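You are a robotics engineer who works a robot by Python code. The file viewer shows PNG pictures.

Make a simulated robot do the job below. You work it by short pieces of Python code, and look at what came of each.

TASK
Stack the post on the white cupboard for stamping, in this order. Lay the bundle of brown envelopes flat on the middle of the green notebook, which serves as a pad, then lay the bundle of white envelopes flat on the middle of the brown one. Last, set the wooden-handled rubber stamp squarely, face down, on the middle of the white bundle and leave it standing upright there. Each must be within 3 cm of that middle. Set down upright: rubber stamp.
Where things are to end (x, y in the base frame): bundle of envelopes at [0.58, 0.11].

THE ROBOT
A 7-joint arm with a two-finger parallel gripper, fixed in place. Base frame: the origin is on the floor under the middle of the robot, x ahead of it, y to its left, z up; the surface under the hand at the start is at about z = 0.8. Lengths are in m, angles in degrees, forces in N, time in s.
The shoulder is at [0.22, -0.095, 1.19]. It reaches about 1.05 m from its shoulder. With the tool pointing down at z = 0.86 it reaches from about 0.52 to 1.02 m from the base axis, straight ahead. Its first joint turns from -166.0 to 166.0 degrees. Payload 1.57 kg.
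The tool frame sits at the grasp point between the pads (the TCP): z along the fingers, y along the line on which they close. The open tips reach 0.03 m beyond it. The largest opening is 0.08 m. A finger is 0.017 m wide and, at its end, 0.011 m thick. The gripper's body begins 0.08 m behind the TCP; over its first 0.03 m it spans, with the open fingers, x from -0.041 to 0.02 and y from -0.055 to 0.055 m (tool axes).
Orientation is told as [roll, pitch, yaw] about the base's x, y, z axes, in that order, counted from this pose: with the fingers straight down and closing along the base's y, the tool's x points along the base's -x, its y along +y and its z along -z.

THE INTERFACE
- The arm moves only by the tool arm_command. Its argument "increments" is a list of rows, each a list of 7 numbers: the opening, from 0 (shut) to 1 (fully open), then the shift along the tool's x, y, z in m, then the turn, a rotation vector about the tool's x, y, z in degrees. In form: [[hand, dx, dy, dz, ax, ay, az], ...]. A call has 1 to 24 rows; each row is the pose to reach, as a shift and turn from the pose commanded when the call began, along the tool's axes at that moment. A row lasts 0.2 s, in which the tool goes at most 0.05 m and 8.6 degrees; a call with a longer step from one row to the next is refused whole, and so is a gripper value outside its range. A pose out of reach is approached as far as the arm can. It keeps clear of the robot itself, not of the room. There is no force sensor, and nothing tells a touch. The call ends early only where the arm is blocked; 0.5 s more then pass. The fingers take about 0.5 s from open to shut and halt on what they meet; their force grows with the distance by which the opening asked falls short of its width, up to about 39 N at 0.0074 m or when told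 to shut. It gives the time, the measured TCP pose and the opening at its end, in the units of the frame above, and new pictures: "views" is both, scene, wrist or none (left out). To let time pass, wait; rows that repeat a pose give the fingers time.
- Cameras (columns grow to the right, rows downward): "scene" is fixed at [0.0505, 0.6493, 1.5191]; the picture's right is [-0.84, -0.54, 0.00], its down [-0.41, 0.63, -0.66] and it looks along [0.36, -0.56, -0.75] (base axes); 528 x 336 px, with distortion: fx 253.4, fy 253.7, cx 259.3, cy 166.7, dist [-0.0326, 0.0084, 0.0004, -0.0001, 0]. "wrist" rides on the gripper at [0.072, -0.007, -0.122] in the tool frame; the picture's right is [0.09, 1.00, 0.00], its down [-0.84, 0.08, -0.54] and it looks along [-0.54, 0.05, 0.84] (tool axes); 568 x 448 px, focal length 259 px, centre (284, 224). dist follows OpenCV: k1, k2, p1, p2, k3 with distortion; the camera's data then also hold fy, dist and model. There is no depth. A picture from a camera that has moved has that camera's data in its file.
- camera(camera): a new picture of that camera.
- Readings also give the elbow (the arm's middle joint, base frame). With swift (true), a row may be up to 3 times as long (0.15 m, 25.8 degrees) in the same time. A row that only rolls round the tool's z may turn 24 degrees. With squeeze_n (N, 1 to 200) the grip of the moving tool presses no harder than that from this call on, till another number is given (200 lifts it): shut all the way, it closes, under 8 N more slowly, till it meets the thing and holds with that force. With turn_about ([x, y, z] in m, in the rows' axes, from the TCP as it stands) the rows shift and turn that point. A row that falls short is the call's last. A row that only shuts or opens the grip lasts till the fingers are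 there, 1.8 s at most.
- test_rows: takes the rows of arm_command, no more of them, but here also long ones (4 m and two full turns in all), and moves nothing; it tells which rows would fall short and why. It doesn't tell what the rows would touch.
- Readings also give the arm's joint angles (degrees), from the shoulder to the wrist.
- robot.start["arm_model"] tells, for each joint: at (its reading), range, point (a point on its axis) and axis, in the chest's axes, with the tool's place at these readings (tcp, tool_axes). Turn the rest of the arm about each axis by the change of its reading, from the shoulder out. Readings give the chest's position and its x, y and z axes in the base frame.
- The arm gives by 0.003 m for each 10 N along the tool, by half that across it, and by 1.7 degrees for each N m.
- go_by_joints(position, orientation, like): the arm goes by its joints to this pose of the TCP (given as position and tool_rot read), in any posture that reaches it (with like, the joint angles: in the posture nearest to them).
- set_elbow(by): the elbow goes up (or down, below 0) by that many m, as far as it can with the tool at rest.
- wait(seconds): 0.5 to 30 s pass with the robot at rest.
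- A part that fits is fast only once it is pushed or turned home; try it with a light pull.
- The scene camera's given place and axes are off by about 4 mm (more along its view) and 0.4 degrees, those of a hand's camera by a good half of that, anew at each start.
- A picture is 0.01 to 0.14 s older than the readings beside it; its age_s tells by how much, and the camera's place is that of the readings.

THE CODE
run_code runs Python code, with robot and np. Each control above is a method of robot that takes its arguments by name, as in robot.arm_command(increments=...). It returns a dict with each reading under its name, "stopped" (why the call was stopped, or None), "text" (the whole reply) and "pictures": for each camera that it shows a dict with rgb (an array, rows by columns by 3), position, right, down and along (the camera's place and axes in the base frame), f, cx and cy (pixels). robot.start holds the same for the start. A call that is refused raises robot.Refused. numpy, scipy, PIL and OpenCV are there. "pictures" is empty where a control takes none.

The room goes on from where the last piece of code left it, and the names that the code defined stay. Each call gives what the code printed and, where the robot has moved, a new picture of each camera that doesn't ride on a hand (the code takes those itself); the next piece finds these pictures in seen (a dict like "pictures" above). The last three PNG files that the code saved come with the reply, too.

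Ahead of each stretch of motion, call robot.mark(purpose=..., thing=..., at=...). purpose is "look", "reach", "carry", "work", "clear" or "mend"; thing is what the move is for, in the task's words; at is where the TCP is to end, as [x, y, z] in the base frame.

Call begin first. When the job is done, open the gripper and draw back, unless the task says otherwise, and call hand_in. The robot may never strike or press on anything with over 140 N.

Request:
begin()

```text
The code runs in /workdir/runs/start0.
time_s: 0.0
position: [0.5952, -0.2044, 1.0233]
tool_rot: [0.0, 0.1, 0.0]
finger_gap: 0.08
joint angles: [15.9, 20.6, -0.3, 134.7, -7.0, 28.6, -23.6]
elbow: [0.4067, -0.1464, 1.5811]
chest position: [0.2211, -0.0014, 1.1886]
chest axes: [[1.0, 0.0, -0.0009], [0.0, 1.0, 0.0008], [0.0009, -0.0008, 1.0]]
at 0 s; pictures: scene
```

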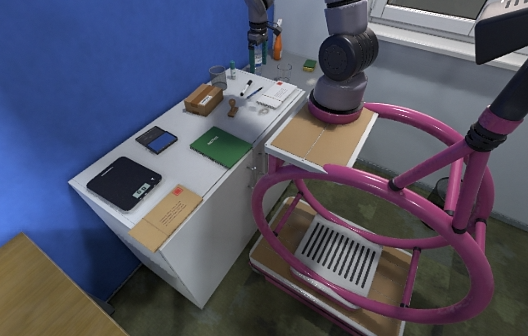

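```python
from PIL import Image
import cv2
print(robot.start.keys())
print(robot.start['text'])
print(robot.start['arm_model'])
s=robot.camera(camera='scene'); w=robot.camera(camera='wrist')
S0=s['pictures']['scene']; W0=w['pictures']['wrist']
print({k:v for k,v in S0.items() if k!='rgb'}); print({k:v for k,v in W0.items() if k!='rgb'})
def save(p,name,box=None,z=2):
    im=Image.fromarray(p['rgb'] if isinstance(p,dict) else p)
    if box: im=im.crop(box)
    im=im.resize((im.width*z,im.height*z),Image.BICUBIC); im.save(name)
save(S0,'s0.png',(60,20,340,270),5)
save(W0,'w0.png',None,2)
```

```text
dict_keys(['stopped', 'text', 'time_s', 'position', 'tool_rot', 'finger_gap', 'joint angles', 'elbow', 'chest position', 'chest axes', 'pictures', 'arm_model'])
time_s: 0.0
position: [0.5952, -0.2044, 1.0233]
tool_rot: [0.0, 0.1, 0.0]
finger_gap: 0.08
joint angles: [15.9, 20.6, -0.3, 134.7, -7.0, 28.6, -23.6]
elbow: [0.4067, -0.1464, 1.5811]
chest position: [0.2211, -0.0014, 1.1886]
chest axes: [[1.0, 0.0, -0.0009], [0.0, 1.0, 0.0008], [0.0009, -0.0008, 1.0]]
{'at': [15.9, 20.64, -0.28, 134.65, -7.02, 28.55, -23.64], 'range': [[-164.0, 164.0], [-84.0, 118.0], [-147.0, 147.0], [2.0, 147.0], [-164.0, 164.0], [-164.0, 164.0], [-172.0, 172.0]], 'point': [[-0.0009, -0.0942, -0.1493], [-0.0011, -0.0941, 0.0007], [0.043, -0.1066, 0.1228], [0.1824, -0.1463, 0.3934], [0.2673, -0.1712, 0.2984], [0.3726, -0.2022, 0.0604], [0.3727, -0.2023, -0.0096]], 'axis': [[0.0009, -0.0008, -1.0], [0.274, 0.9617, -0.0005], [0.3382, -0.0959, 0.9362], [0.2784, 0.9605, -0.0022], [0.4018, -0.1186, -0.908], [0.3479, 0.7928, -0.5004], [0.0017, -0.001, -1.0]], 'slides': [False, False, False, False, False, False, False], 'tcp': [0.373, -0.2025, -0.1646], 'tool_axes': [[-1.0, -0.0002, -0.0017], [-0.0002, 1.0,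 -0.001], [0.0017, -0.001, -1.0]]}
{'position': array([0.0505, 0.6493, 1.5191]), 'right': array([-0.8415, -0.5403,  0.    ]), 'down': array([-0.4057,  0.6318, -0.6605]), 'along': array([ 0.3569, -0.5558, -0.7508]), 'f': 253.4, 'cx': 259.3, 'cy': 166.7, 'fy': 253.7, 'dist': array([-0.0326,  0.0084,  0.0004, -0.0001,  0.    ]), 'model': 'radial', 'age_s': 0.094}
{'position': array([ 0.5211, -0.2111,  1.1456]), 'right': array([-9.360e-02,  9.956e-01, -7.000e-04]), 'down': array([0.8365, 0.0791, 0.5423]), 'along': array([ 0.54  ,  0.0501, -0.8402]), 'f': 258.6, 'cx': 284.0, 'cy': 224.0, 'age_s': 0.106}
at 0 s; pictures: s0.png, w0.png
```

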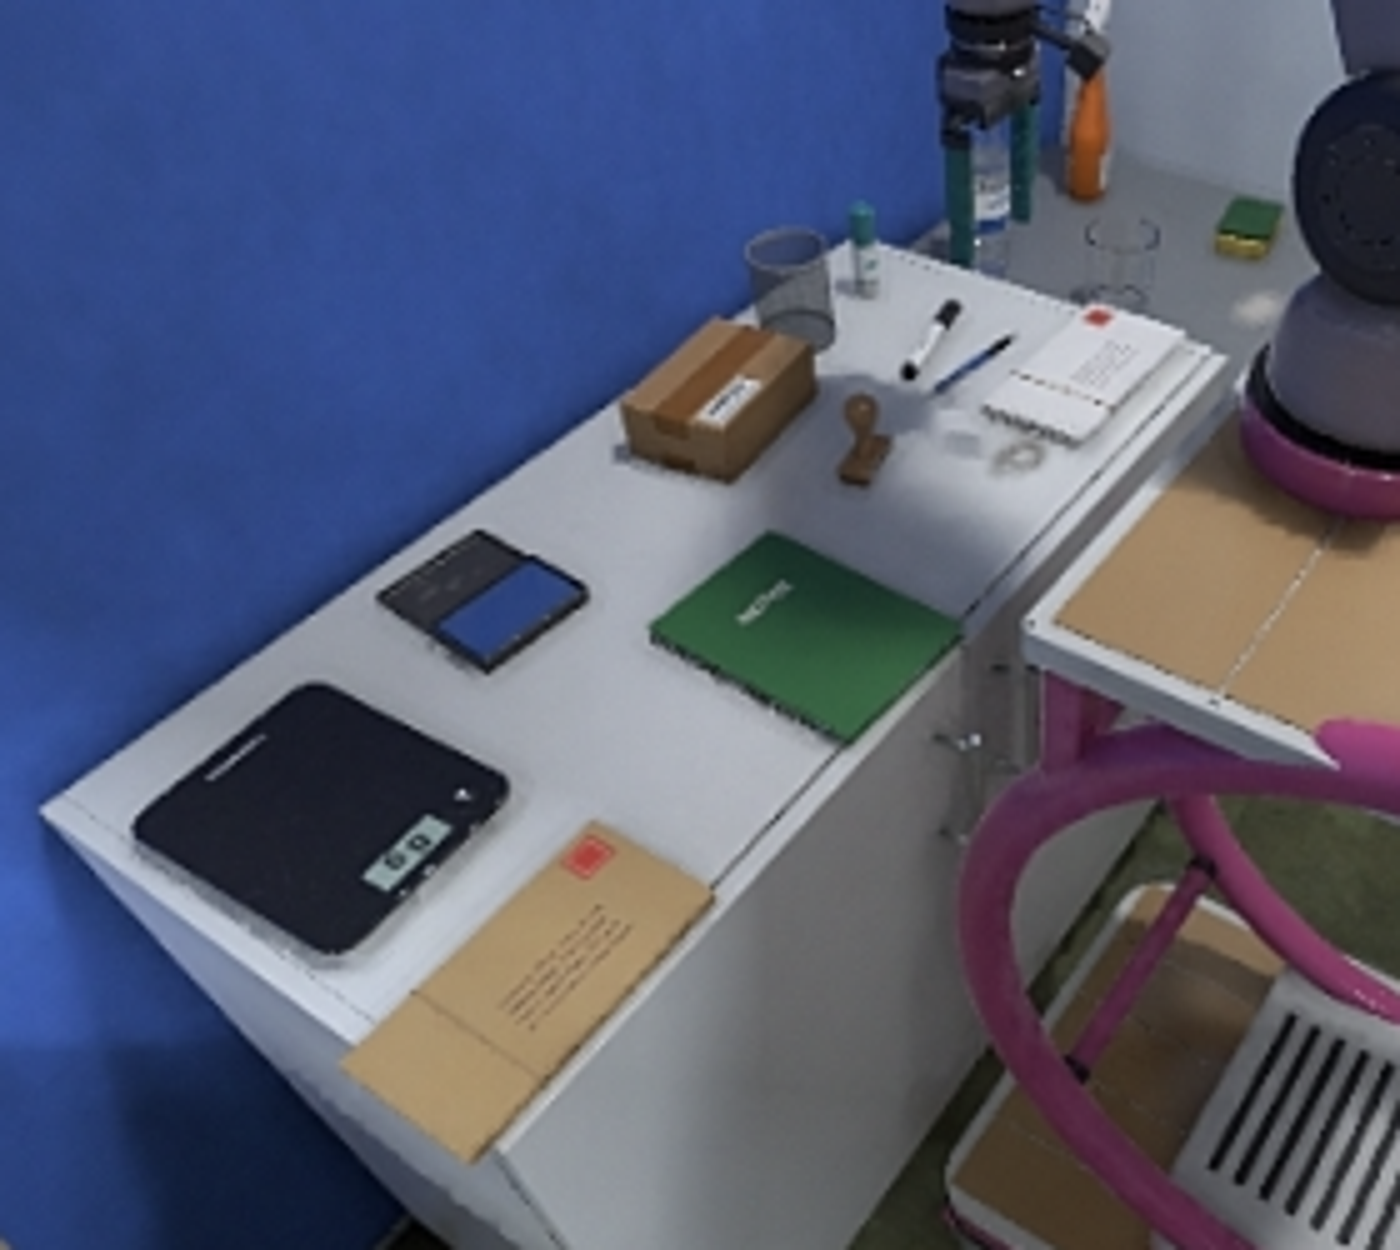

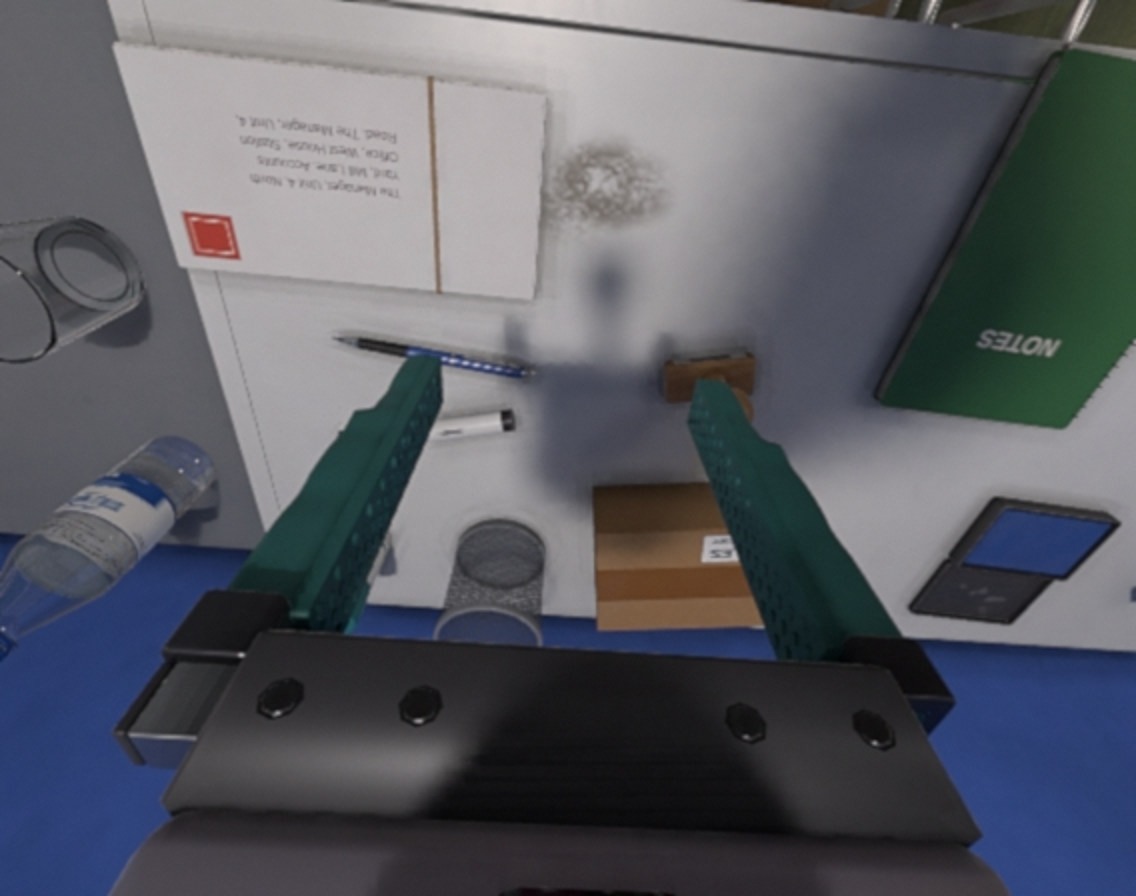

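```python
def ray(P,u,v):
    if 'dist' in P and P['dist'] is not None:
        K=np.array([[P['f'],0,P['cx']],[0,P.get('fy',P['f']),P['cy']],[0,0,1]])
        x,y=cv2.undistortPoints(np.array([[[u,v]]],float),K,np.array(P['dist']))[0,0]
    else:
        x,y=(u-P['cx'])/P['f'],(v-P['cy'])/P['f']
    d=np.array(P['along'])+x*np.array(P['right'])+y*np.array(P['down'])
    return np.array(P['position']),d/np.linalg.norm(d)
def onz(P,u,v,z):
    o,d=ray(P,u,v); return o+d*(z-o[2])/d[2]
def proj(P,X):
    X=np.atleast_2d(X)-np.array(P['position'])
    c=np.stack([X@P['right'],X@P['down'],X@P['along']],1)
    x,y=c[:,0]/c[:,2],c[:,1]/c[:,2]
    if 'dist' in P:
        k1,k2,p1,p2,k3=P['dist']; r2=x*x+y*y; q=1+k1*r2+k2*r2*r2+k3*r2**3
        x,y=x*q+2*p1*x*y+p2*(r2+2*x*x), y*q+p1*(r2+2*y*y)+2*p2*x*y
    return np.stack([P['f']*x+P['cx'],P.get('fy',P['f'])*y+P['cy']],1)
def tri(*obs):
    A=np.zeros((3,3));b=np.zeros(3);rs=[]
    for P,u,v in obs:
        o,d=ray(P,u,v); M=np.eye(3)-np.outer(d,d);A+=M;b+=M@o;rs.append((o,M))
    X=np.linalg.solve(A,b); return X,[float(np.linalg.norm(M@(X-o))) for o,M in rs]
np.set_printoptions(precision=4,suppress=True)
s5=lambda u,v:(S0,60+u/5-.5,20+v/5-.5)
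w2=lambda u,v,P=None:(P or W0,u/2-.5,v/2-.5)
pairs={'nb far -y':((771,532),(882,398)),'nb near -y':((963,631),(1062,50)),'nb far +y':((651,627),(1066,427)),
'white near +y':((1078,437),(545,93)),'white far +y':((982,405),(534,297)),'white near -y':((1186,330),(113,42)),'white far -y':((1090,304),(180,266)),'redw':((1097,317),(211,236)),
'pen tip':((1016,335),(333,339)),'marker':((908,374),(508,420)),'ink':((586,592),(1118,520)),'stain':((1018,456),(604,183))}
for k,(a,b) in pairs.items(): print(k,tri(s5(*a),w2(*b)))
for k,a in {'cup far +y':(40,810),'cup near +y':(497,1150),'near -y':(1226,358),'far -y':(868,240),'br1':(592,820),'br2':(715,893),'br3':(472,1163),'br4':(341,1063),'nb4':(846,738)}.items():
    print(k,onz(*s5(*a),0.80),onz(*s5(*a),0.81))
save(S0,'s1.png',(110,170,220,265),12)
save(S0,'s2.png',(215,50,325,130),12)
save(W0,'w1.png',(0,0,300,230),4)
```

```text
nb far -y (array([0.6764, 0.0338, 0.8099]), [0.004549924982733803, 0.004549924982733871])
nb near -y (array([0.4713, 0.0425, 0.8074]), [0.002886646559303438, 0.002886646559303396])
nb far +y (array([0.6838, 0.179 , 0.8113]), [0.00215525611573788, 0.002155256115737791])
white near +y (array([ 0.5169, -0.2222,  0.8197]), [0.00492678332458318, 0.004926783324583128])
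white far +y (array([ 0.6252, -0.223 ,  0.813 ]), [0.004297675102264706, 0.004297675102264739])
white near -y (array([ 0.5145, -0.4314,  0.8281]), [0.0032511583730432413, 0.0032511583730431936])
white far -y (array([ 0.6261, -0.4375,  0.8186]), [0.006567060497708793, 0.006567060497708643])
redw (array([ 0.6045, -0.4118,  0.8228]), [0.005393303745943952, 0.005393303745943981])
pen tip (array([ 0.671 , -0.3597,  0.8044]), [0.005454729117199291, 0.0054547291171991715])
marker (array([ 0.7244, -0.2382,  0.8034]), [0.004649789083508781, 0.004649789083508877])
ink (array([0.724 , 0.2048, 0.8563]), [0.0055213697884287476, 0.005521369788428693])
stain (array([ 0.5581, -0.1849,  0.8038]), [0.005975646657590806, 0.0059756466575908536])
cup far +y [0.9431 0.5557 0.8   ] [0.9307 0.557  0.81  ]
cup near +y [0.4661 0.551  0.8   ] [0.4604 0.5524 0.81  ]
near -y [ 0.4755 -0.4455  0.8   ] [ 0.4696 -0.4302  0.81  ]
far -y [ 0.9348 -0.4461  0.8   ] [ 0.9225 -0.4309  0.81  ]
br1 [0.5945 0.3419 0.8   ] [0.5869 0.3462 0.81  ]
br2 [0.4785 0.3418 0.8   ] [0.4725 0.346  0.81  ]
br3 [0.4725 0.5647 0.8   ] [0.4667 0.5658 0.81  ]
br4 [0.5904 0.5651 0.8   ] [0.5828 0.5663 0.81  ]
nb4 [0.4885 0.1811 0.8   ] [0.4824 0.1876 0.81  ]
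at 0 s; pictures: s1.png, s2.png, w1.png
```

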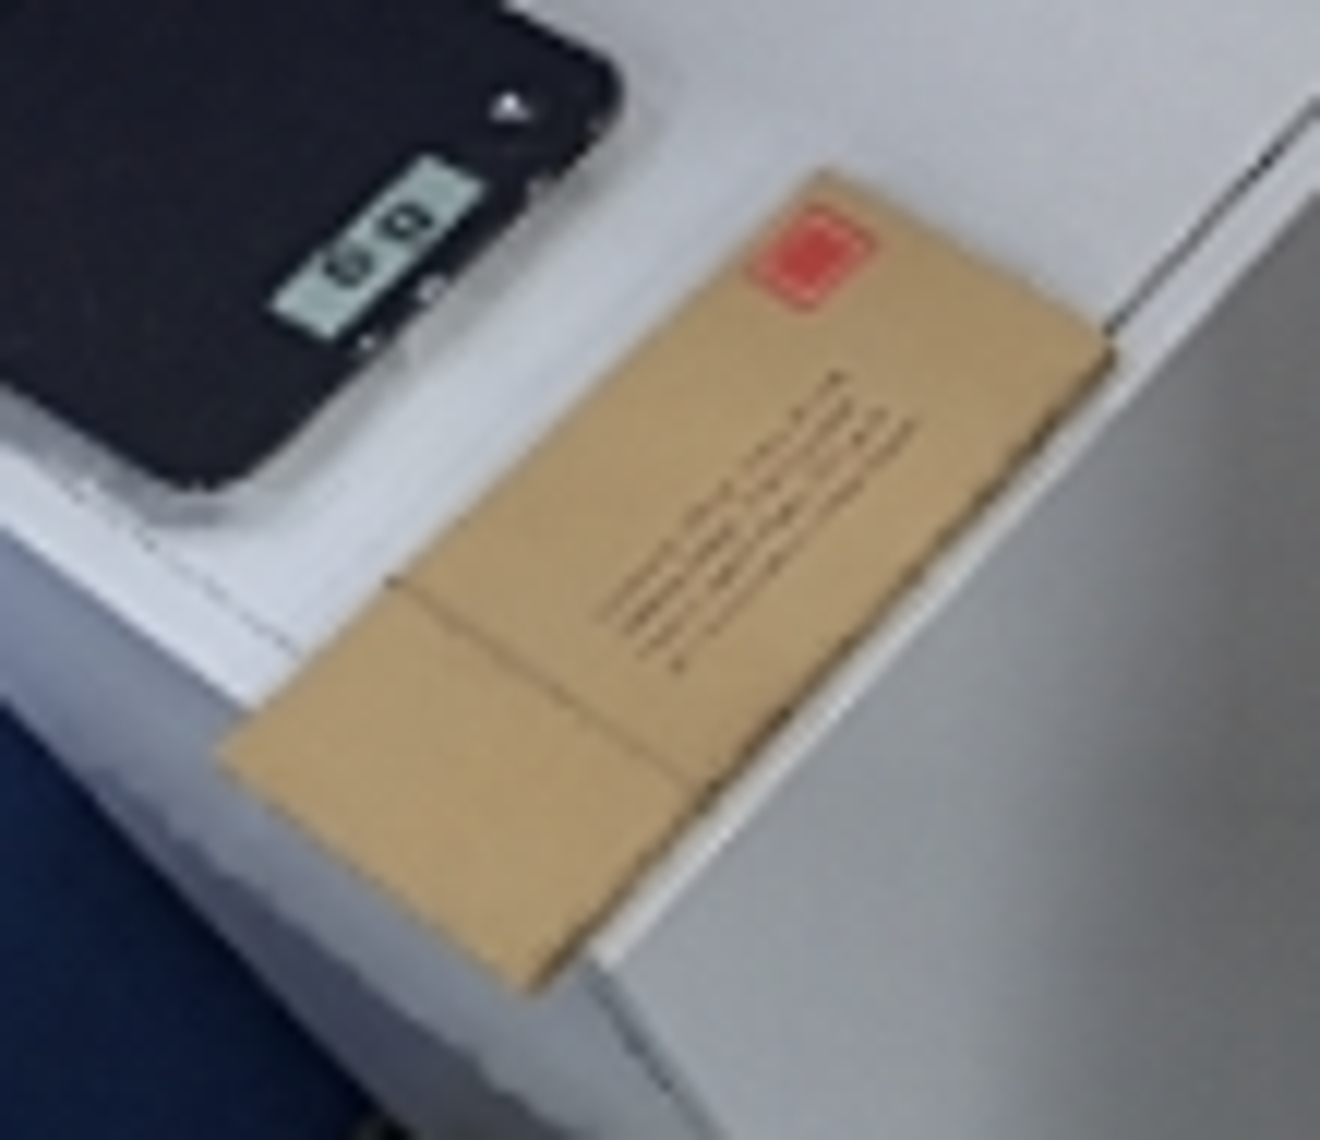

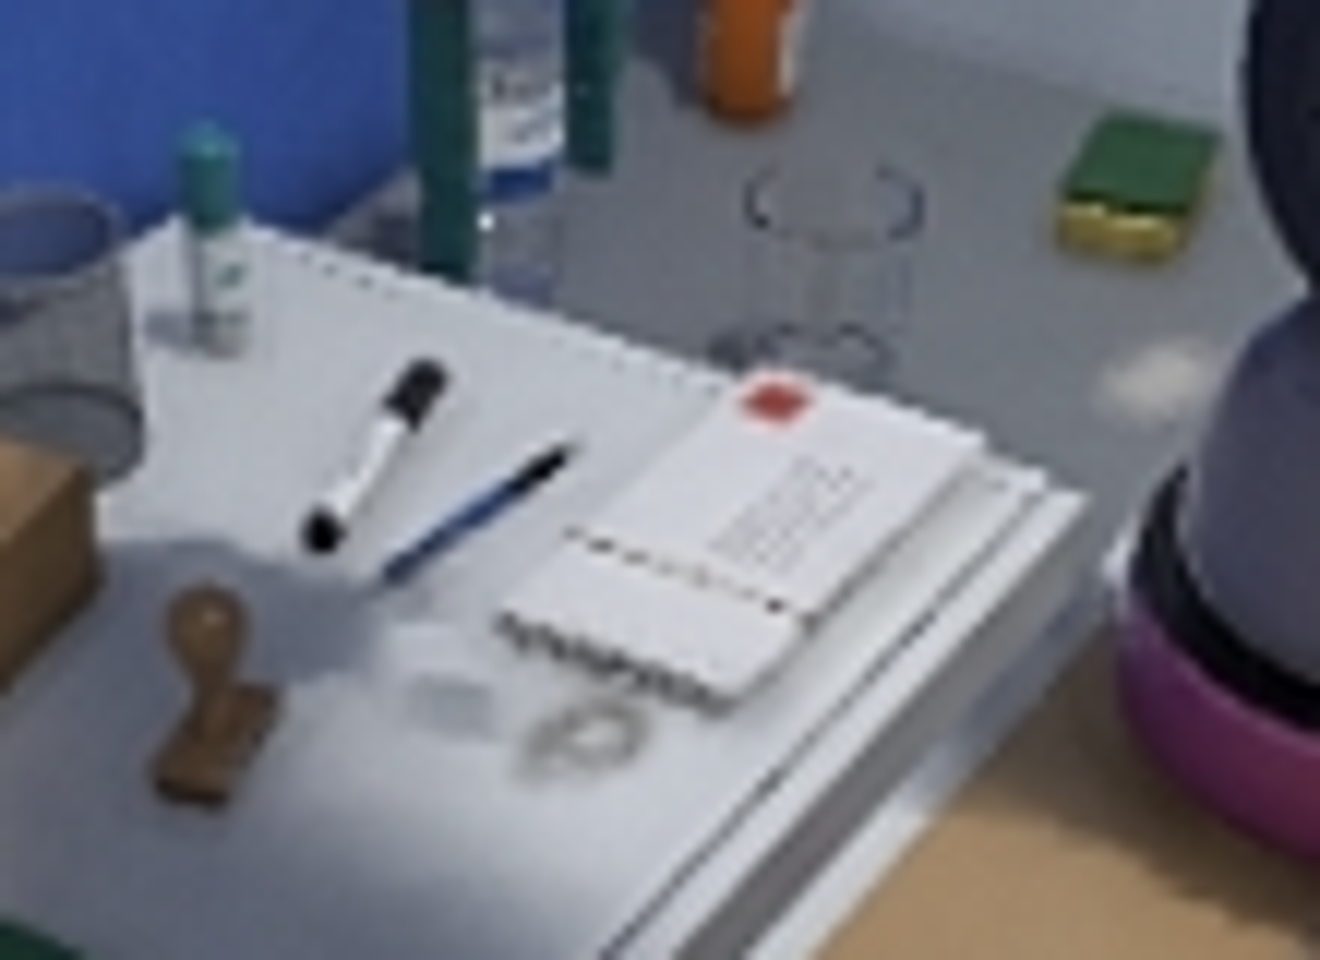

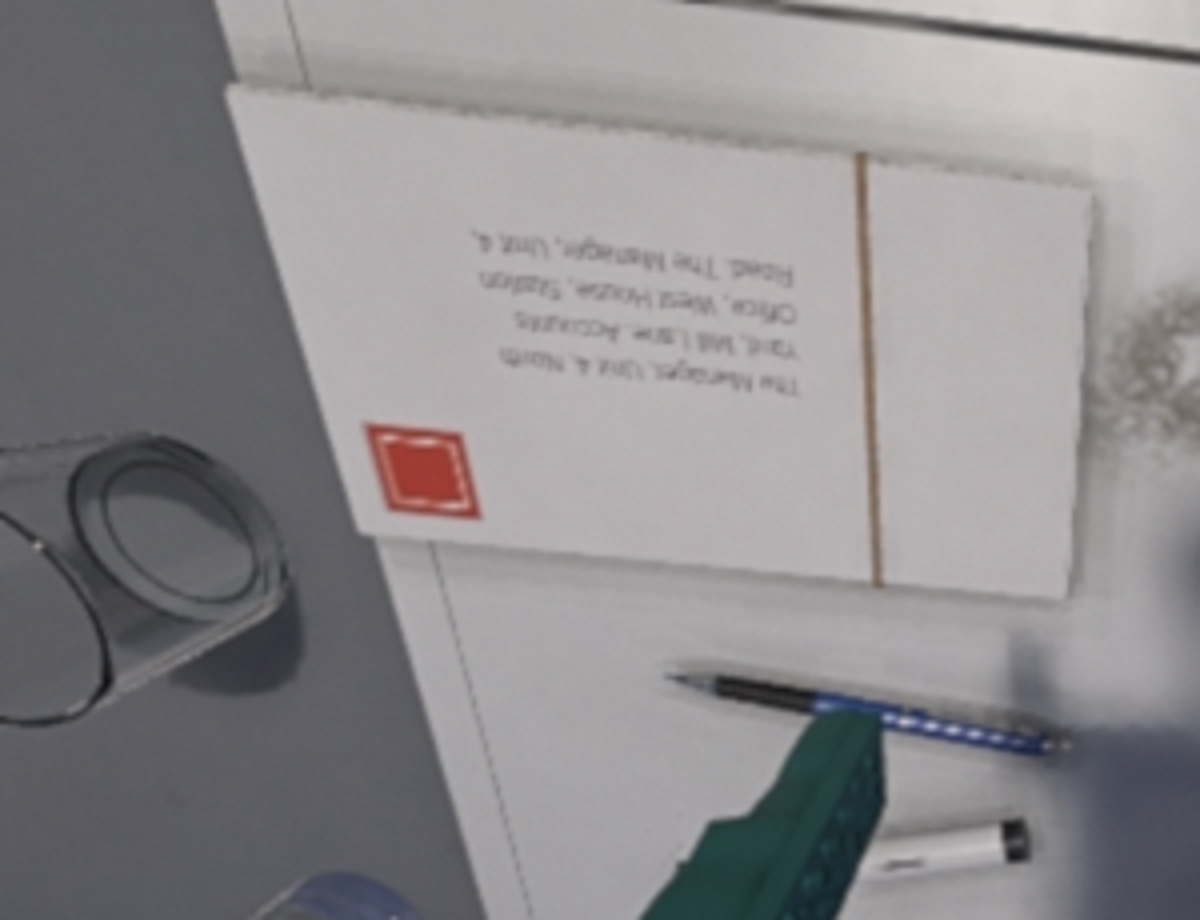

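```python
save(S0,'s3.png',(240,0,528,336),4)
save(S0,'s4.png',(230,10,340,120),10)
for z in [0.8,0.85,0.9,0.93,0.95,1.0]:
    print(z,proj(S0,[0.22,-0.095,z]), 'board corners',[onz(S0,u,v,z)[:2] for u,v in [(265,144),(350,168),(378,112)]])
print('glass base',tri((S0,215+830/12-.5,50+355/12-.5),(W0,177/4-.5,525/4-.5)))
print('glass rim',tri((S0,215+835/12-.5,50+203/12-.5),(W0,-30/4-.5,610/4-.5)))
print('bottle',tri((S0,215+520/12-.5,50+180/12-.5),w2(135,490)))
```

```text
0.8 [[323.9947 150.7206]] board corners [array([0.4396, 0.    ]), array([ 0.1004, -0.0628]), array([ 0.1069, -0.4742])]
0.85 [[326.4561 141.5568]] board corners [array([0.4126, 0.0452]), array([ 0.097 , -0.0133]), array([ 0.1029, -0.3961])]
0.9 [[329.1054 131.6719]] board corners [array([0.3855, 0.0903]), array([0.0935, 0.0363]), array([ 0.099, -0.318])]
0.93 [[330.794  125.3597]] board corners [array([0.3693, 0.1174]), array([0.0914, 0.066 ]), array([ 0.0967, -0.2711])]
0.95 [[331.9642 120.9803]] board corners [array([0.3584, 0.1355]), array([0.09  , 0.0858]), array([ 0.0951, -0.2399])]
1.0 [[335.0576 109.3831]] board corners [array([0.3314, 0.1806]), array([0.0865, 0.1353]), array([ 0.0912, -0.1617])]
glass base (array([ 0.6393, -0.5288,  0.7783]), [0.0038314141706901964, 0.0038314141706900884])
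glass rim (array([ 0.6477, -0.5378,  0.8475]), [0.0035820262453252413, 0.003582026245325074])
bottle (array([ 0.8239, -0.5484,  0.8017]), [0.005761425989181886, 0.005761425989181915])
at 0 s; pictures: s3.png, s4.png
```

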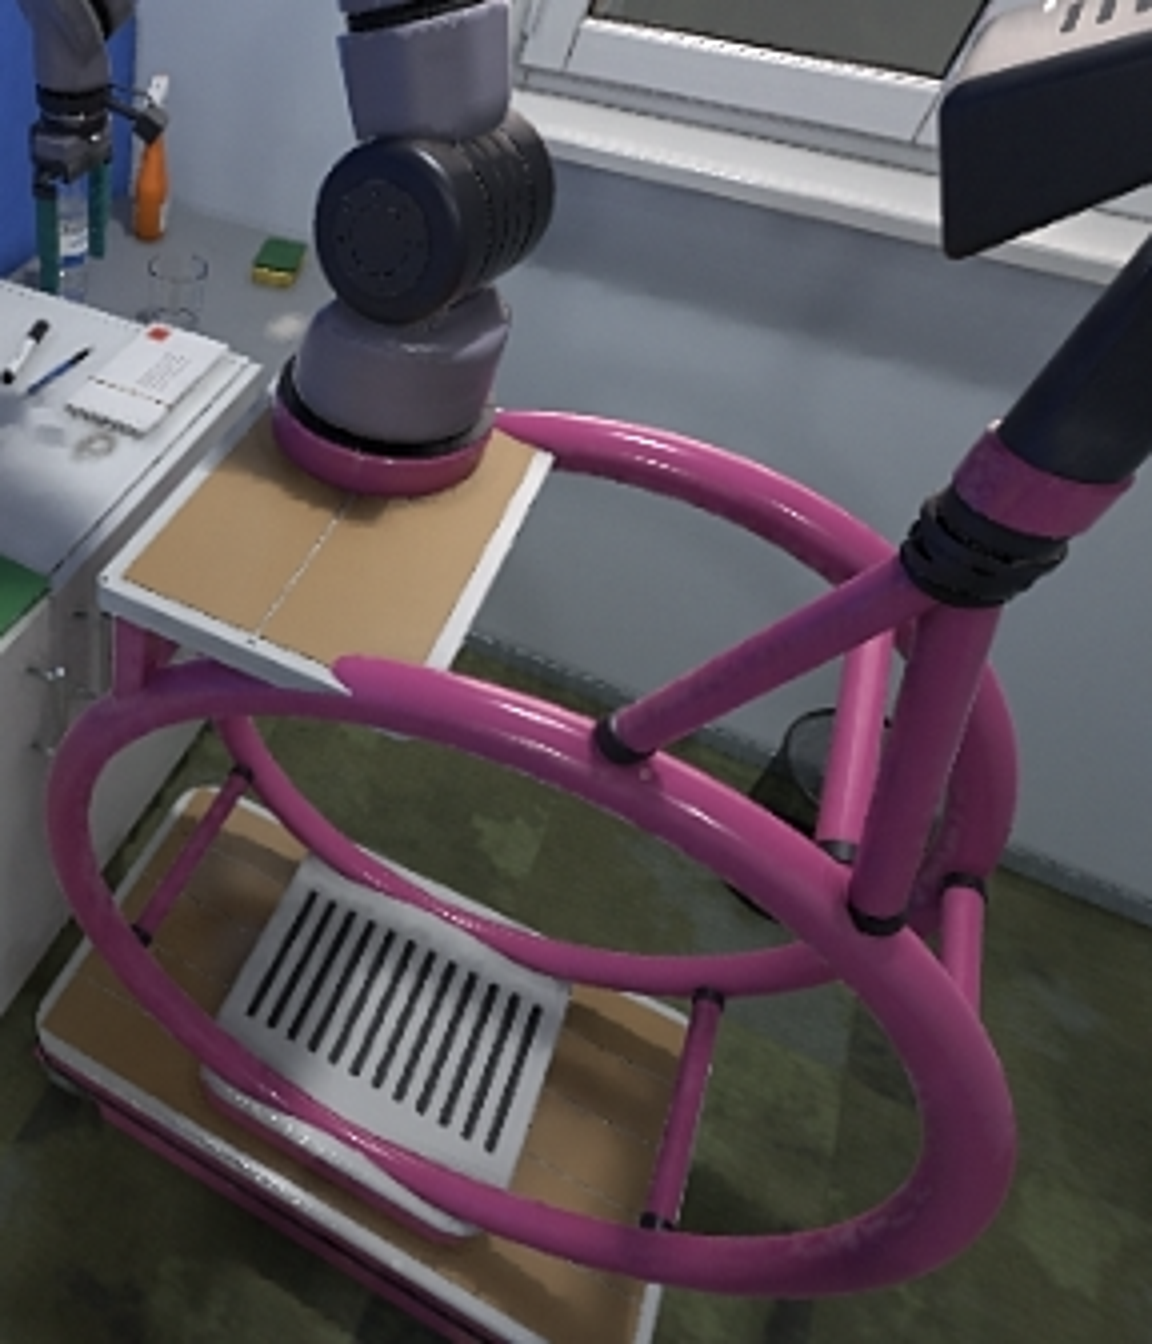

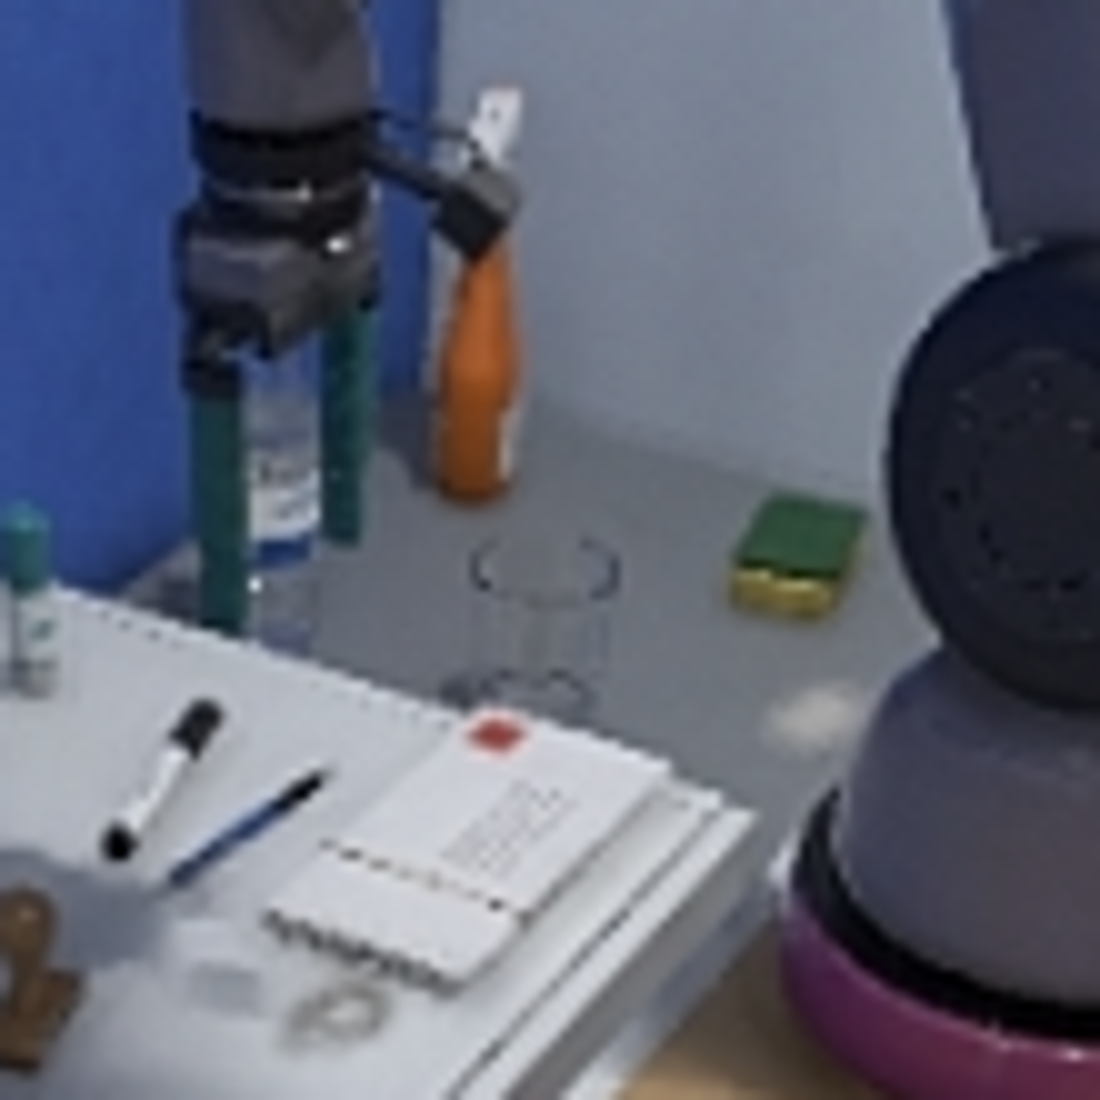

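```python
from scipy.spatial.transform import Rotation as Rot, Slerp
R0=np.diag([-1.,1,-1])
def rpy2R(r): return Rot.from_euler('xyz',r,degrees=True).as_matrix()@R0
def R2rpy(R): return Rot.from_matrix(R@R0).as_euler('xyz',degrees=True)
def side(phi,th,cam):
    # tool points along heading phi, th below horizontal; fingers close in the vertical plane; cam=+1: camera on the left of the heading
    p,t=np.radians([phi,th]); z=np.array([np.cos(p)*np.cos(t),np.sin(p)*np.cos(t),-np.sin(t)])
    x=cam*np.array([-np.sin(p),np.cos(p),0]); return np.stack([x,np.cross(z,x),z],1)
cmd={'p':np.array(robot.start['position'],float),'R':rpy2R(robot.start['tool_rot']),'g':1.0}
def torow(p,R,g):
    return [float(g),*map(float,cmd['R'].T@(np.array(p)-cmd['p'])),*map(float,Rot.from_matrix(cmd['R'].T@R).as_rotvec(degrees=True))]
def test(L):
    r=robot.test_rows(increments=[torow(p,R,1) for p,R in L]); return r
Rd=rpy2R([0,0,0])
for cam in (1,-1):
  for ph in (-90,90):
    sg=np.sign(ph)
    L=[([0.61,0.455,0.93],Rd),([0.61,0.455,0.833],Rd),([0.565,0.455,0.833],Rd),([0.56,0.455,0.88],Rd),([0.45,0.455,0.9],side(0,45,cam)),([0.39,0.455,0.803],side(0,0,cam)),([0.435,0.455,0.803],side(0,0,cam)),([0.44,0.455,0.9],side(0,10,cam)),([0.56,0.3,0.95],side(ph/2,25,cam)),([0.58,0.11-sg*0.055,0.86],side(ph,25,cam)),([0.58,0.11-sg*0.07,0.87],side(ph,45,cam))]
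    r=test(L); print(cam,ph,r['text'])
print(r.keys())
```

```text
1 -90 would fall short: row 6, 7, 8, 9 (row 6: the arm would meet the robot's body; short by 0.085 m and 38.0 degrees; another posture of the arm reaches the last pose)
1 90 would fall short: row 6, 7, 8, 9 (row 6: the arm would meet the robot's body; short by 0.085 m and 38.0 degrees; another posture of the arm reaches the last pose)
-1 -90 every row is in reach
-1 90 would fall short: row 9, 10 (row 9: joint 5 at its end (1 is at the shoulder); short by 0.06 m and 15.0 degrees; another posture of the arm reaches the last pose)
dict_keys(['stopped', 'text', 'would fall short', 'pictures'])
at 0 s; pictures: scene
```

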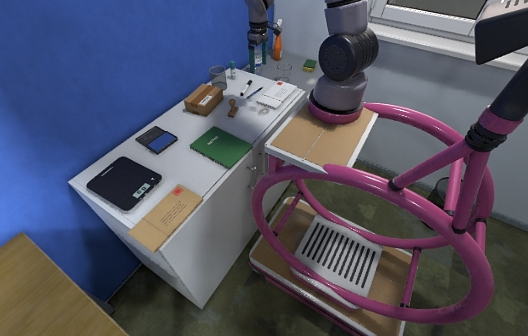

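```python
am=robot.start['arm_model']; Cp=np.array(robot.start['chest position']); Ca=np.array(robot.start['chest axes']).T
AX=np.array(am['axis']);AX/=np.linalg.norm(AX,axis=1)[:,None];PT=np.array(am['point']);Q0=np.array(am['at']);RG=np.array(am['range'])
def fk(q):
    R=np.eye(3);t=np.zeros(3);pts=[];axs=[]
    for i in range(7):
        pts.append(Cp+Ca@(R@PT[i]+t));axs.append(Ca@R@AX[i])
        Ri=Rot.from_rotvec(AX[i]*np.radians(q[i]-Q0[i])).as_matrix()
        t=R@(PT[i]-Ri@PT[i])+t;R=R@Ri
    return Cp+Ca@(R@np.array(am['tcp'])+t),Ca@R@np.array(am['tool_axes']).T,np.array(pts),np.array(axs)
def dik(q,p,R,n=60):
    q=np.array(q,float);p0,Ra,_,_=fk(q);rv=Rot.from_matrix(R@Ra.T).as_rotvec()
    for k in range(1,n+6):
        a=min(1,k/n);pt=p0+a*(np.array(p)-p0);Rt=Rot.from_rotvec(a*rv).as_matrix()@Ra
        for _ in range(2):
            pc,Rc,pts,axs=fk(q);J=np.vstack([np.cross(axs,pc-pts).T,0.3*axs.T])
            e=np.r_[pt-pc,0.3*Rot.from_matrix(Rt@Rc.T).as_rotvec()]
            q+=np.degrees(J.T@np.linalg.solve(J@J.T+1e-5*np.eye(6),e));q=np.clip(q,RG[:,0],RG[:,1])
    return q,np.linalg.norm(e)
LB=[([0.61,0.455,0.833],Rd),([0.56,0.455,0.88],Rd),([0.45,0.455,0.9],side(0,45,-1)),([0.39,0.455,0.803],side(0,0,-1)),([0.435,0.455,0.803],side(0,0,-1)),([0.44,0.455,0.9],side(0,10,-1)),([0.56,0.3,0.95],side(-45,25,-1)),([0.58,0.165,0.86],side(-90,25,-1)),([0.58,0.19,0.87],side(-90,45,-1))]
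def show(L,q=Q0):
    for p,R in L:
        q,e=dik(q,p,R);_,_,pts,_=fk(q);print(np.round(p,2),np.round(q),round(e,3),'elb',pts[3].round(2),'w',pts[5].round(2))
    return q
qb=show(LB)
for cam in (1,-1):
  for ph in (90,-90):
    sg=np.sign(ph)
    L=[([0.6,0.1,1.0],Rd),([0.645,-0.33,0.835],Rd),([0.56,-0.33,0.835],Rd),([0.55,-0.33,0.88],Rd),([0.47,-0.33,0.9],side(0,45,cam)),([0.39,-0.33,0.81],side(0,0,cam)),([0.435,-0.33,0.81],side(0,0,cam)),([0.45,-0.33,0.92],side(10,10,cam)),([0.62,-0.15,0.98],side(ph/2,35,cam)),([0.58,0.11-sg*0.055,0.87],side(ph,25,cam)),([0.58,0.11-sg*0.07,0.88],side(ph,45,cam))]
    r=test(LB+L); print(cam,ph,r['text'])
    if ph==90: show(L,qb)
```

```text
[0.61 0.46 0.83] [-59.  65.  -8.  78.   0.  44.  36.] 0.0 elb [0.43 0.25 1.34] w [0.61 0.46 1.06]
[0.56 0.46 0.88] [-64.  57.  -8.  87.   1.  43.  39.] 0.0 elb [0.4  0.25 1.39] w [0.56 0.46 1.11]
[0.45 0.46 0.9 ] [-109.   62.  -35.  104.  -45.   28.   29.] 0.0 elb [0.11 0.29 1.36] w [0.29 0.45 1.06]
[0.39 0.46 0.8 ] [-129.  102.  -47.   82.  -50.   66.   38.] 0.0 elb [-0.02  0.25  1.07] w [0.16 0.45 0.8 ]
[0.44 0.46 0.8 ] [-126.  103.  -49.   82.  -50.   61.   41.] 0.0 elb [0.   0.26 1.07] w [0.21 0.45 0.8 ]
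[0.44 0.46 0.9 ] [-127.   87.  -50.   97.  -51.   47.   41.] 0.0 elb [-0.02  0.27  1.19] w [0.22 0.45 0.94]
[0.56 0.3  0.95] [-101.   70.  -44.  100.  -37.   64.   23.] 0.0 elb [0.17 0.32 1.31] w [0.42 0.44 1.05]
[0.58 0.16 0.86] [-80.  79. -39.  91. -23.  85.  22.] 0.0 elb [0.32 0.33 1.24] w [0.58 0.37 0.96]
[0.58 0.19 0.87] [-78.  68. -37.  99. -11.  67.  25.] 0.0 elb [0.33 0.3  1.32] w [0.58 0.35 1.03]
1 90 would fall short: row 14, 15, 18 (row 14: joint 4 at its end (1 is at the shoulder); short by 0.02 m and 22.0 degrees; another posture of the arm reaches the last pose)
[0.6 0.1 1. ] [-45.  28. -21. 129.  14.  30.  -1.] 0.0 elb [0.4  0.06 1.55] w [0.6  0.1  1.23]
[ 0.64 -0.33  0.84] [ 25.  52.  -4. 116.  11.  14. -46.] 0.0 elb [ 0.55 -0.26  1.43] w [ 0.64 -0.33  1.06]
[ 0.56 -0.33  0.84] [ 34.  49.  -1. 128.  12.   3. -48.] 0.0 elb [ 0.51 -0.29  1.44] w [ 0.56 -0.33  1.06]
[ 0.55 -0.33  0.88] [ 34.  42.  -2. 131.  11.   7. -49.] 0.0 elb [ 0.49 -0.28  1.48] w [ 0.55 -0.33  1.11]
[ 0.47 -0.33  0.9 ] [124.  78.  53. 147.  23. -35. -15.] 0.056 elb [ 0.01 -0.47  1.26] w [ 0.31 -0.36  1.05]
[ 0.39 -0.33  0.81] [164. 112.  34. 126.  -9.  33. -67.] 0.014 elb [-0.15 -0.23  1.  ] w [ 0.17 -0.33  0.81]
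[ 0.44 -0.33  0.81] [162. 116.  36. 126.  -6.  26. -65.] 0.0 elb [-0.13 -0.23  0.97] w [ 0.21 -0.33  0.81]
[ 0.45 -0.33  0.92] [148.  98.  49. 140.   3.  14. -50.] 0.0 elb [-0.13 -0.35  1.1 ] w [ 0.23 -0.37  0.96]
[ 0.62 -0.15  0.98] [ 90.  71.  63. 144.  27.  -8. -29.] 0.0 elb [ 0.26 -0.51  1.32] w [ 0.49 -0.28  1.11]
[0.58 0.06 0.87] [ 57.  86.  49. 129.   8.  16. -47.] 0.0 elb [ 0.48 -0.45  1.19] w [ 0.58 -0.15  0.97]
[0.58 0.04 0.88] [ 46.  68.  45. 135.  16.   3. -36.] 0.0 elb [ 0.53 -0.37  1.33] w [ 0.58 -0.12  1.04]
1 -90 would fall short: row 14, 15, 18, 19 (row 14: joint 4 at its end (1 is at the shoulder); short by 0.02 m and 22.0 degrees; another posture of the arm reaches the last pose)
-1 90 would fall short: row 14, 15, 16, 17, 18, 19 (row 14: joint 4 at its end (1 is at the shoulder); short by 0.05 m and 57.0 degrees; another posture of the arm reaches the last pose)
[0.6 0.1 1. ] [-45.  28. -21. 129.  14.  30.  -1.] 0.0 elb [0.4  0.06 1.55] w [0.6  0.1  1.23]
[ 0.64 -0.33  0.84] [ 25.  52.  -4. 116.  11.  14. -46.] 0.0 elb [ 0.55 -0.26  1.43] w [ 0.64 -0.33  1.06]
[ 0.56 -0.33  0.84] [ 34.  49.  -1. 128.  12.   3. -48.] 0.0 elb [ 0.51 -0.29  1.44] w [ 0.56 -0.33  1.06]
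[ 0.55 -0.33  0.88] [ 34.  42.  -2. 131.  11.   7. -49.] 0.0 elb [ 0.49 -0.28  1.48] w [ 0.55 -0.33  1.11]
[ 0.47 -0.33  0.9 ] [ 55.  52. -13. 147. -33. -77. -86.] 0.049 elb [ 0.42 -0.4   1.43] w [ 0.32 -0.36  1.05]
[ 0.39 -0.33  0.81] [  90.   91.   -8.  126.  -55. -119.  -87.] 0.0 elb [ 0.21 -0.53  1.14] w [ 0.16 -0.33  0.81]
[ 0.44 -0.33  0.81] [  87.   91.   -4.  126.  -51. -116.  -88.] 0.0 elb [ 0.24 -0.53  1.14] w [ 0.21 -0.33  0.81]
[ 0.45 -0.33  0.92] [  76.   68.  -10.  140.  -55. -109.  -83.] 0.0 elb [ 0.31 -0.5   1.31] w [ 0.23 -0.37  0.96]
[ 0.62 -0.15  0.98] [ 29.  40.  -5. 144. -58. -70. -74.] 0.0 elb [ 0.49 -0.25  1.5 ] w [ 0.49 -0.28  1.11]
[0.58 0.06 0.87] [ 11.  63.   3. 129. -74. -72. -83.] 0.0 elb [ 0.62 -0.17  1.35] w [ 0.58 -0.15  0.97]
[0.58 0.04 0.88] [  0.  52.  -4. 135. -71. -56. -85.] 0.0 elb [ 0.59 -0.1   1.43] w [ 0.58 -0.12  1.04]
-1 -90 would fall short: row 14, 15, 16, 17, 18, 19, 20 (row 14: joint 4 at its end (1 is at the shoulder); short by 0.05 m and 57.0 degrees; another posture of the arm reaches the last pose)
at 0 s; pictures: scene
```

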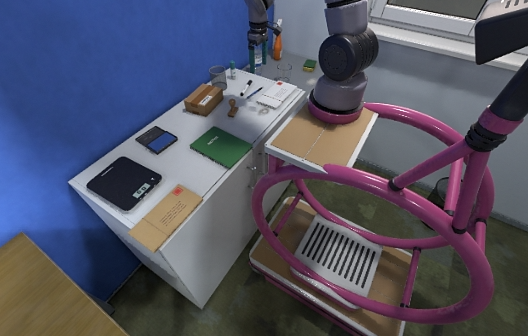

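```python
from scipy.interpolate import CubicSpline, PchipInterpolator
from scipy.spatial.transform import RotationSpline
log=[]
def send(poses,views='none',**kw):
    rows=[torow(p,R,g) for p,R,g in poses]
    if views!='none': kw['views']=views
    r=robot.arm_command(increments=rows,**kw)
    p,R,g=poses[-1]; cmd.update(p=np.array(p,float),R=np.array(R),g=g)
    e=np.array(r['position'])-cmd['p']; ea=np.degrees(Rot.from_matrix(rpy2R(r['tool_rot'])@cmd['R'].T).magnitude())
    print('t',r['time_s'],'pos',r['position'],'err',e.round(4),'ang',round(ea,2),'gap',r['finger_gap'],'q',r['joint angles'],'stopped',r['stopped'])
    if 'short' in r['text']: print(r['text'])
    log.append(r); return r
def plan(wps,v=0.04,w=7.0,start=None,minn=2):
    # smooth path through waypoints (p,R,g); v m and w deg per row at most
    s0=start or (cmd['p'],cmd['R'],cmd['g'])
    W=[s0]+list(wps);P=np.array([a[0] for a in W],float);Rs=Rot.from_matrix(np.array([a[1] for a in W]));G=[a[2] for a in W]
    d=np.maximum(np.linalg.norm(np.diff(P,axis=0),axis=1)/v,np.degrees((Rs[:-1].inv()*Rs[1:]).magnitude())/w)+1e-3
    T=np.r_[0,np.cumsum(d)];fp=PchipInterpolator(T,P);fr=Slerp(T,Rs);fg=PchipInterpolator(T,G)
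    tt=np.linspace(0,T[-1],600);PP=fp(tt);RR=fr(tt)
    ds=np.maximum(np.linalg.norm(np.diff(PP,axis=0),axis=1)/v,np.degrees((RR[:-1].inv()*RR[1:]).magnitude())/w)+1e-7
    S=np.r_[0,np.cumsum(ds)];n=max(minn,int(np.ceil(S[-1]+1.0)))
    st=np.ones(n)
    if n>=4: st[0]=.6;st[-1]=.4
    ss=np.cumsum(st)/st.sum()*S[-1];ts=np.clip(np.interp(ss,S,tt),0,T[-1])
    out=[(fp(t),fr(t).as_matrix(),float(np.clip(fg(t),0,1))) for t in ts];out[-1]=(P[-1],np.array(W[-1][1]),G[-1]);return out
def go(wps,v=0.04,w=7.0,views='none',minn=2,**kw):
    ps=plan(wps,v,w,minn=minn);r=None
    while ps:
        k=len(ps) if len(ps)<=24 else (len(ps)+1)//2 if len(ps)<=48 else 24
        r=send(ps[:k],views if k==len(ps) else 'none',**kw);ps=ps[k:]
        if r['stopped']: break
    return r
def snap():
    return robot.camera(camera='wrist')['pictures']['wrist'],robot.camera(camera='scene')['pictures']['scene']
robot.mark(purpose='reach',thing='bundle of brown envelopes',at=[0.61,0.455,0.833])
r=go([([0.605,0.2,1.02],Rd,1),([0.61,0.42,0.98],Rd,1)],v=0.045)
W1,S1=snap();save(W1,'w1.png',None,2);save(S1,'s1.png',(60,20,340,270),4)
```

```text
t 4.2 pos [0.6092, 0.4212, 0.9805] err [-0.0008  0.0012  0.0005] ang 0.2 gap 0.08 q [-53.0, 47.3, -0.1, 88.5, -13.4, 51.5, 39.2] stopped None
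at 4 s; pictures: scene, w1.png, s1.png
```

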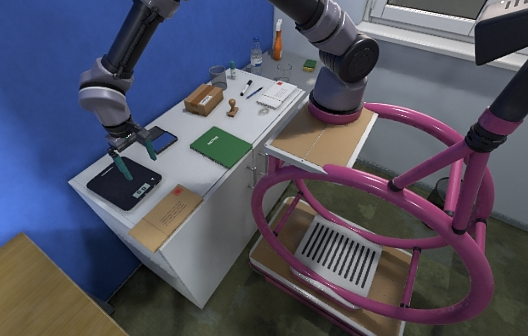

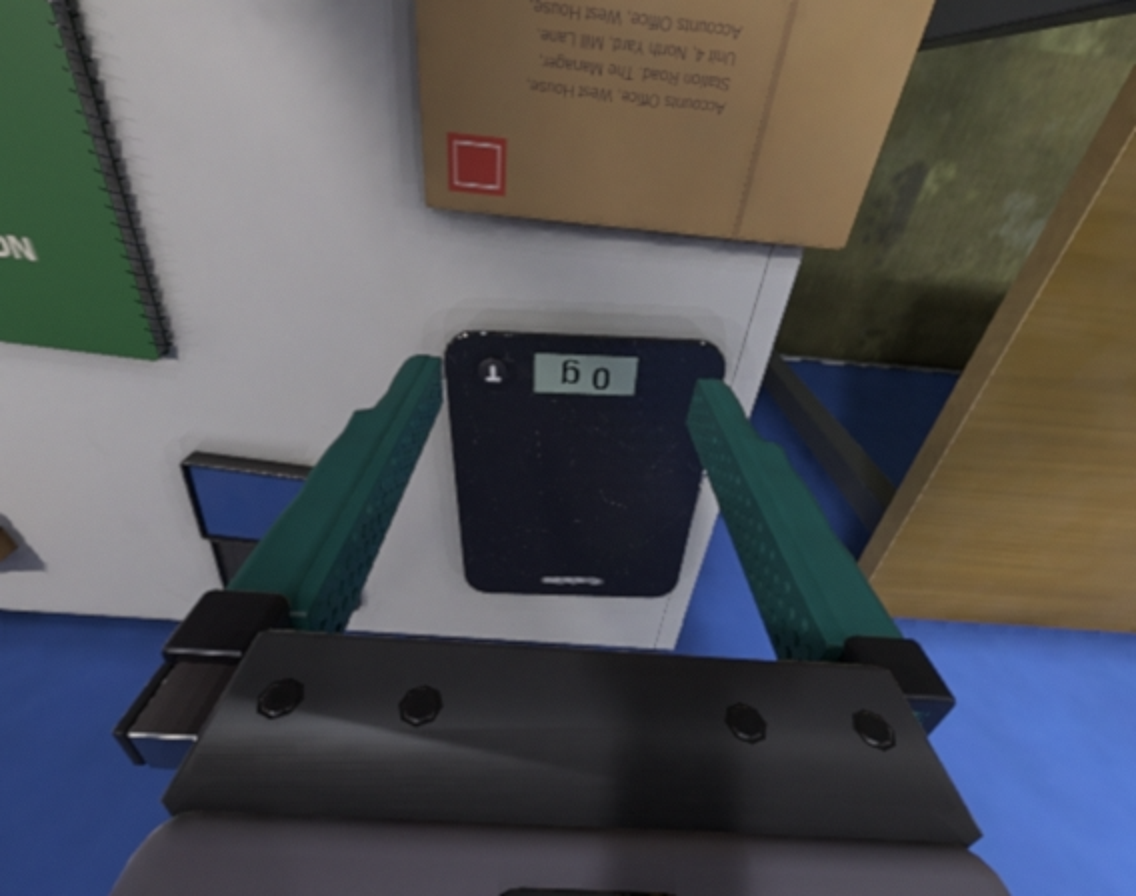

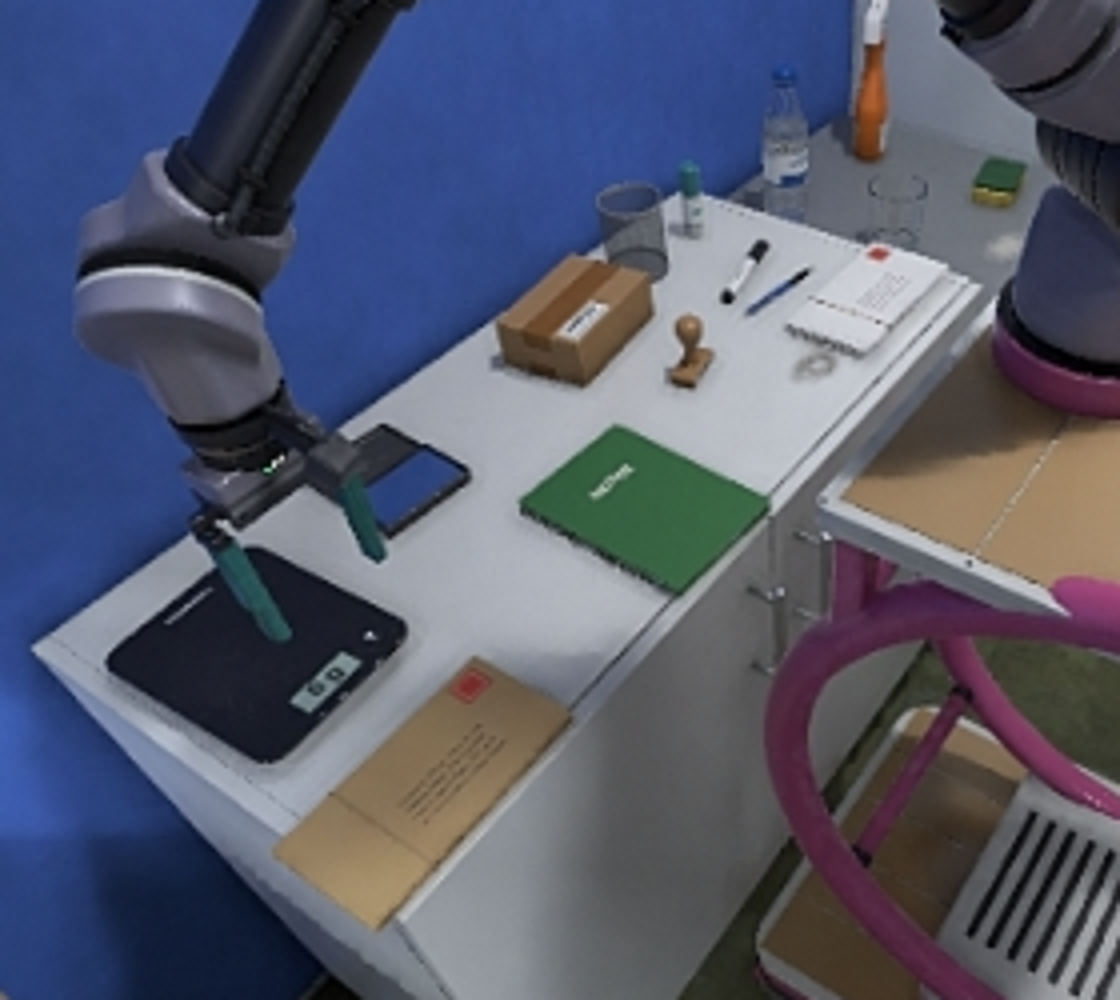

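```python
s12=lambda u,v:(S0,110+u/12-.5,170+v/12-.5)
print('br far -y',tri(s12(826,168),w2(426,205,W1)))
print('br far +y',tri(s12(212,754),w2(845,248,W1)))
print('red',tri(s12(812,258),w2(477,164,W1)))
print('cup far +y',tri(s5(40,810),w2(676,648,W1)))
print('nb far+y',tri(w2(1066,427),w2(160,359,W1)))
print('ink',tri(w2(1121,518),w2(333,465,W1)), tri(w2(997,496),w2(181,463,W1)))
for k,a in {'cupend':(803,250),'cupend2':(765,380),'scale':(590,335),'b1':(426,205),'b2':(845,248)}.items(): print(k,onz(*w2(*a,W1),0.8),onz(*w2(*a,W1),0.81))
r=go([([0.612,0.455,0.875],Rd,1)],v=0.04)
W2,S2=snap();save(W2,'w2.png',None,2);save(S2,'s2.png',(90,120,230,265),8)
```

```text
br far -y (array([0.5826, 0.3452, 0.8137]), [0.0016339919010041875, 0.0016339919010041604])
br far +y (array([0.5838, 0.5672, 0.8089]), [0.0006702522195140573, 0.0006702522195138592])
red (array([0.5618, 0.3714, 0.8147]), [0.0017082829267541684, 0.0017082829267540491])
cup far +y (array([0.9551, 0.5544, 0.7897]), [0.0005044366401644598, 0.0005044366401643394])
nb far+y (array([0.6825, 0.1782, 0.8107]), [0.0007029284967131615, 0.0007029284967131077])
ink (array([0.7549, 0.2707, 0.8138]), [0.003536873825693856, 0.003536873825693831]) (array([0.7563, 0.1674, 0.8087]), [0.004888708318808381, 0.0048887083188087])
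cupend [0.5879 0.5484 0.8   ] [0.5862 0.5439 0.81  ]
cupend2 [0.6674 0.5509 0.8   ] [0.6631 0.5463 0.81  ]
scale [0.648  0.4358 0.8   ] [0.6443 0.4351 0.81  ]
b1 [0.5843 0.3403 0.8   ] [0.5827 0.3428 0.81  ]
b2 [0.5847 0.5713 0.8   ] [0.5831 0.566  0.81  ]
t 5.4 pos [0.612, 0.4552, 0.8754] err [0.     0.0002 0.0004] ang 0.22 gap 0.08 q [-54.8, 60.0, -0.2, 80.2, -11.7, 46.3, 42.3] stopped None
at 5 s; pictures: scene, w2.png, s2.png
```

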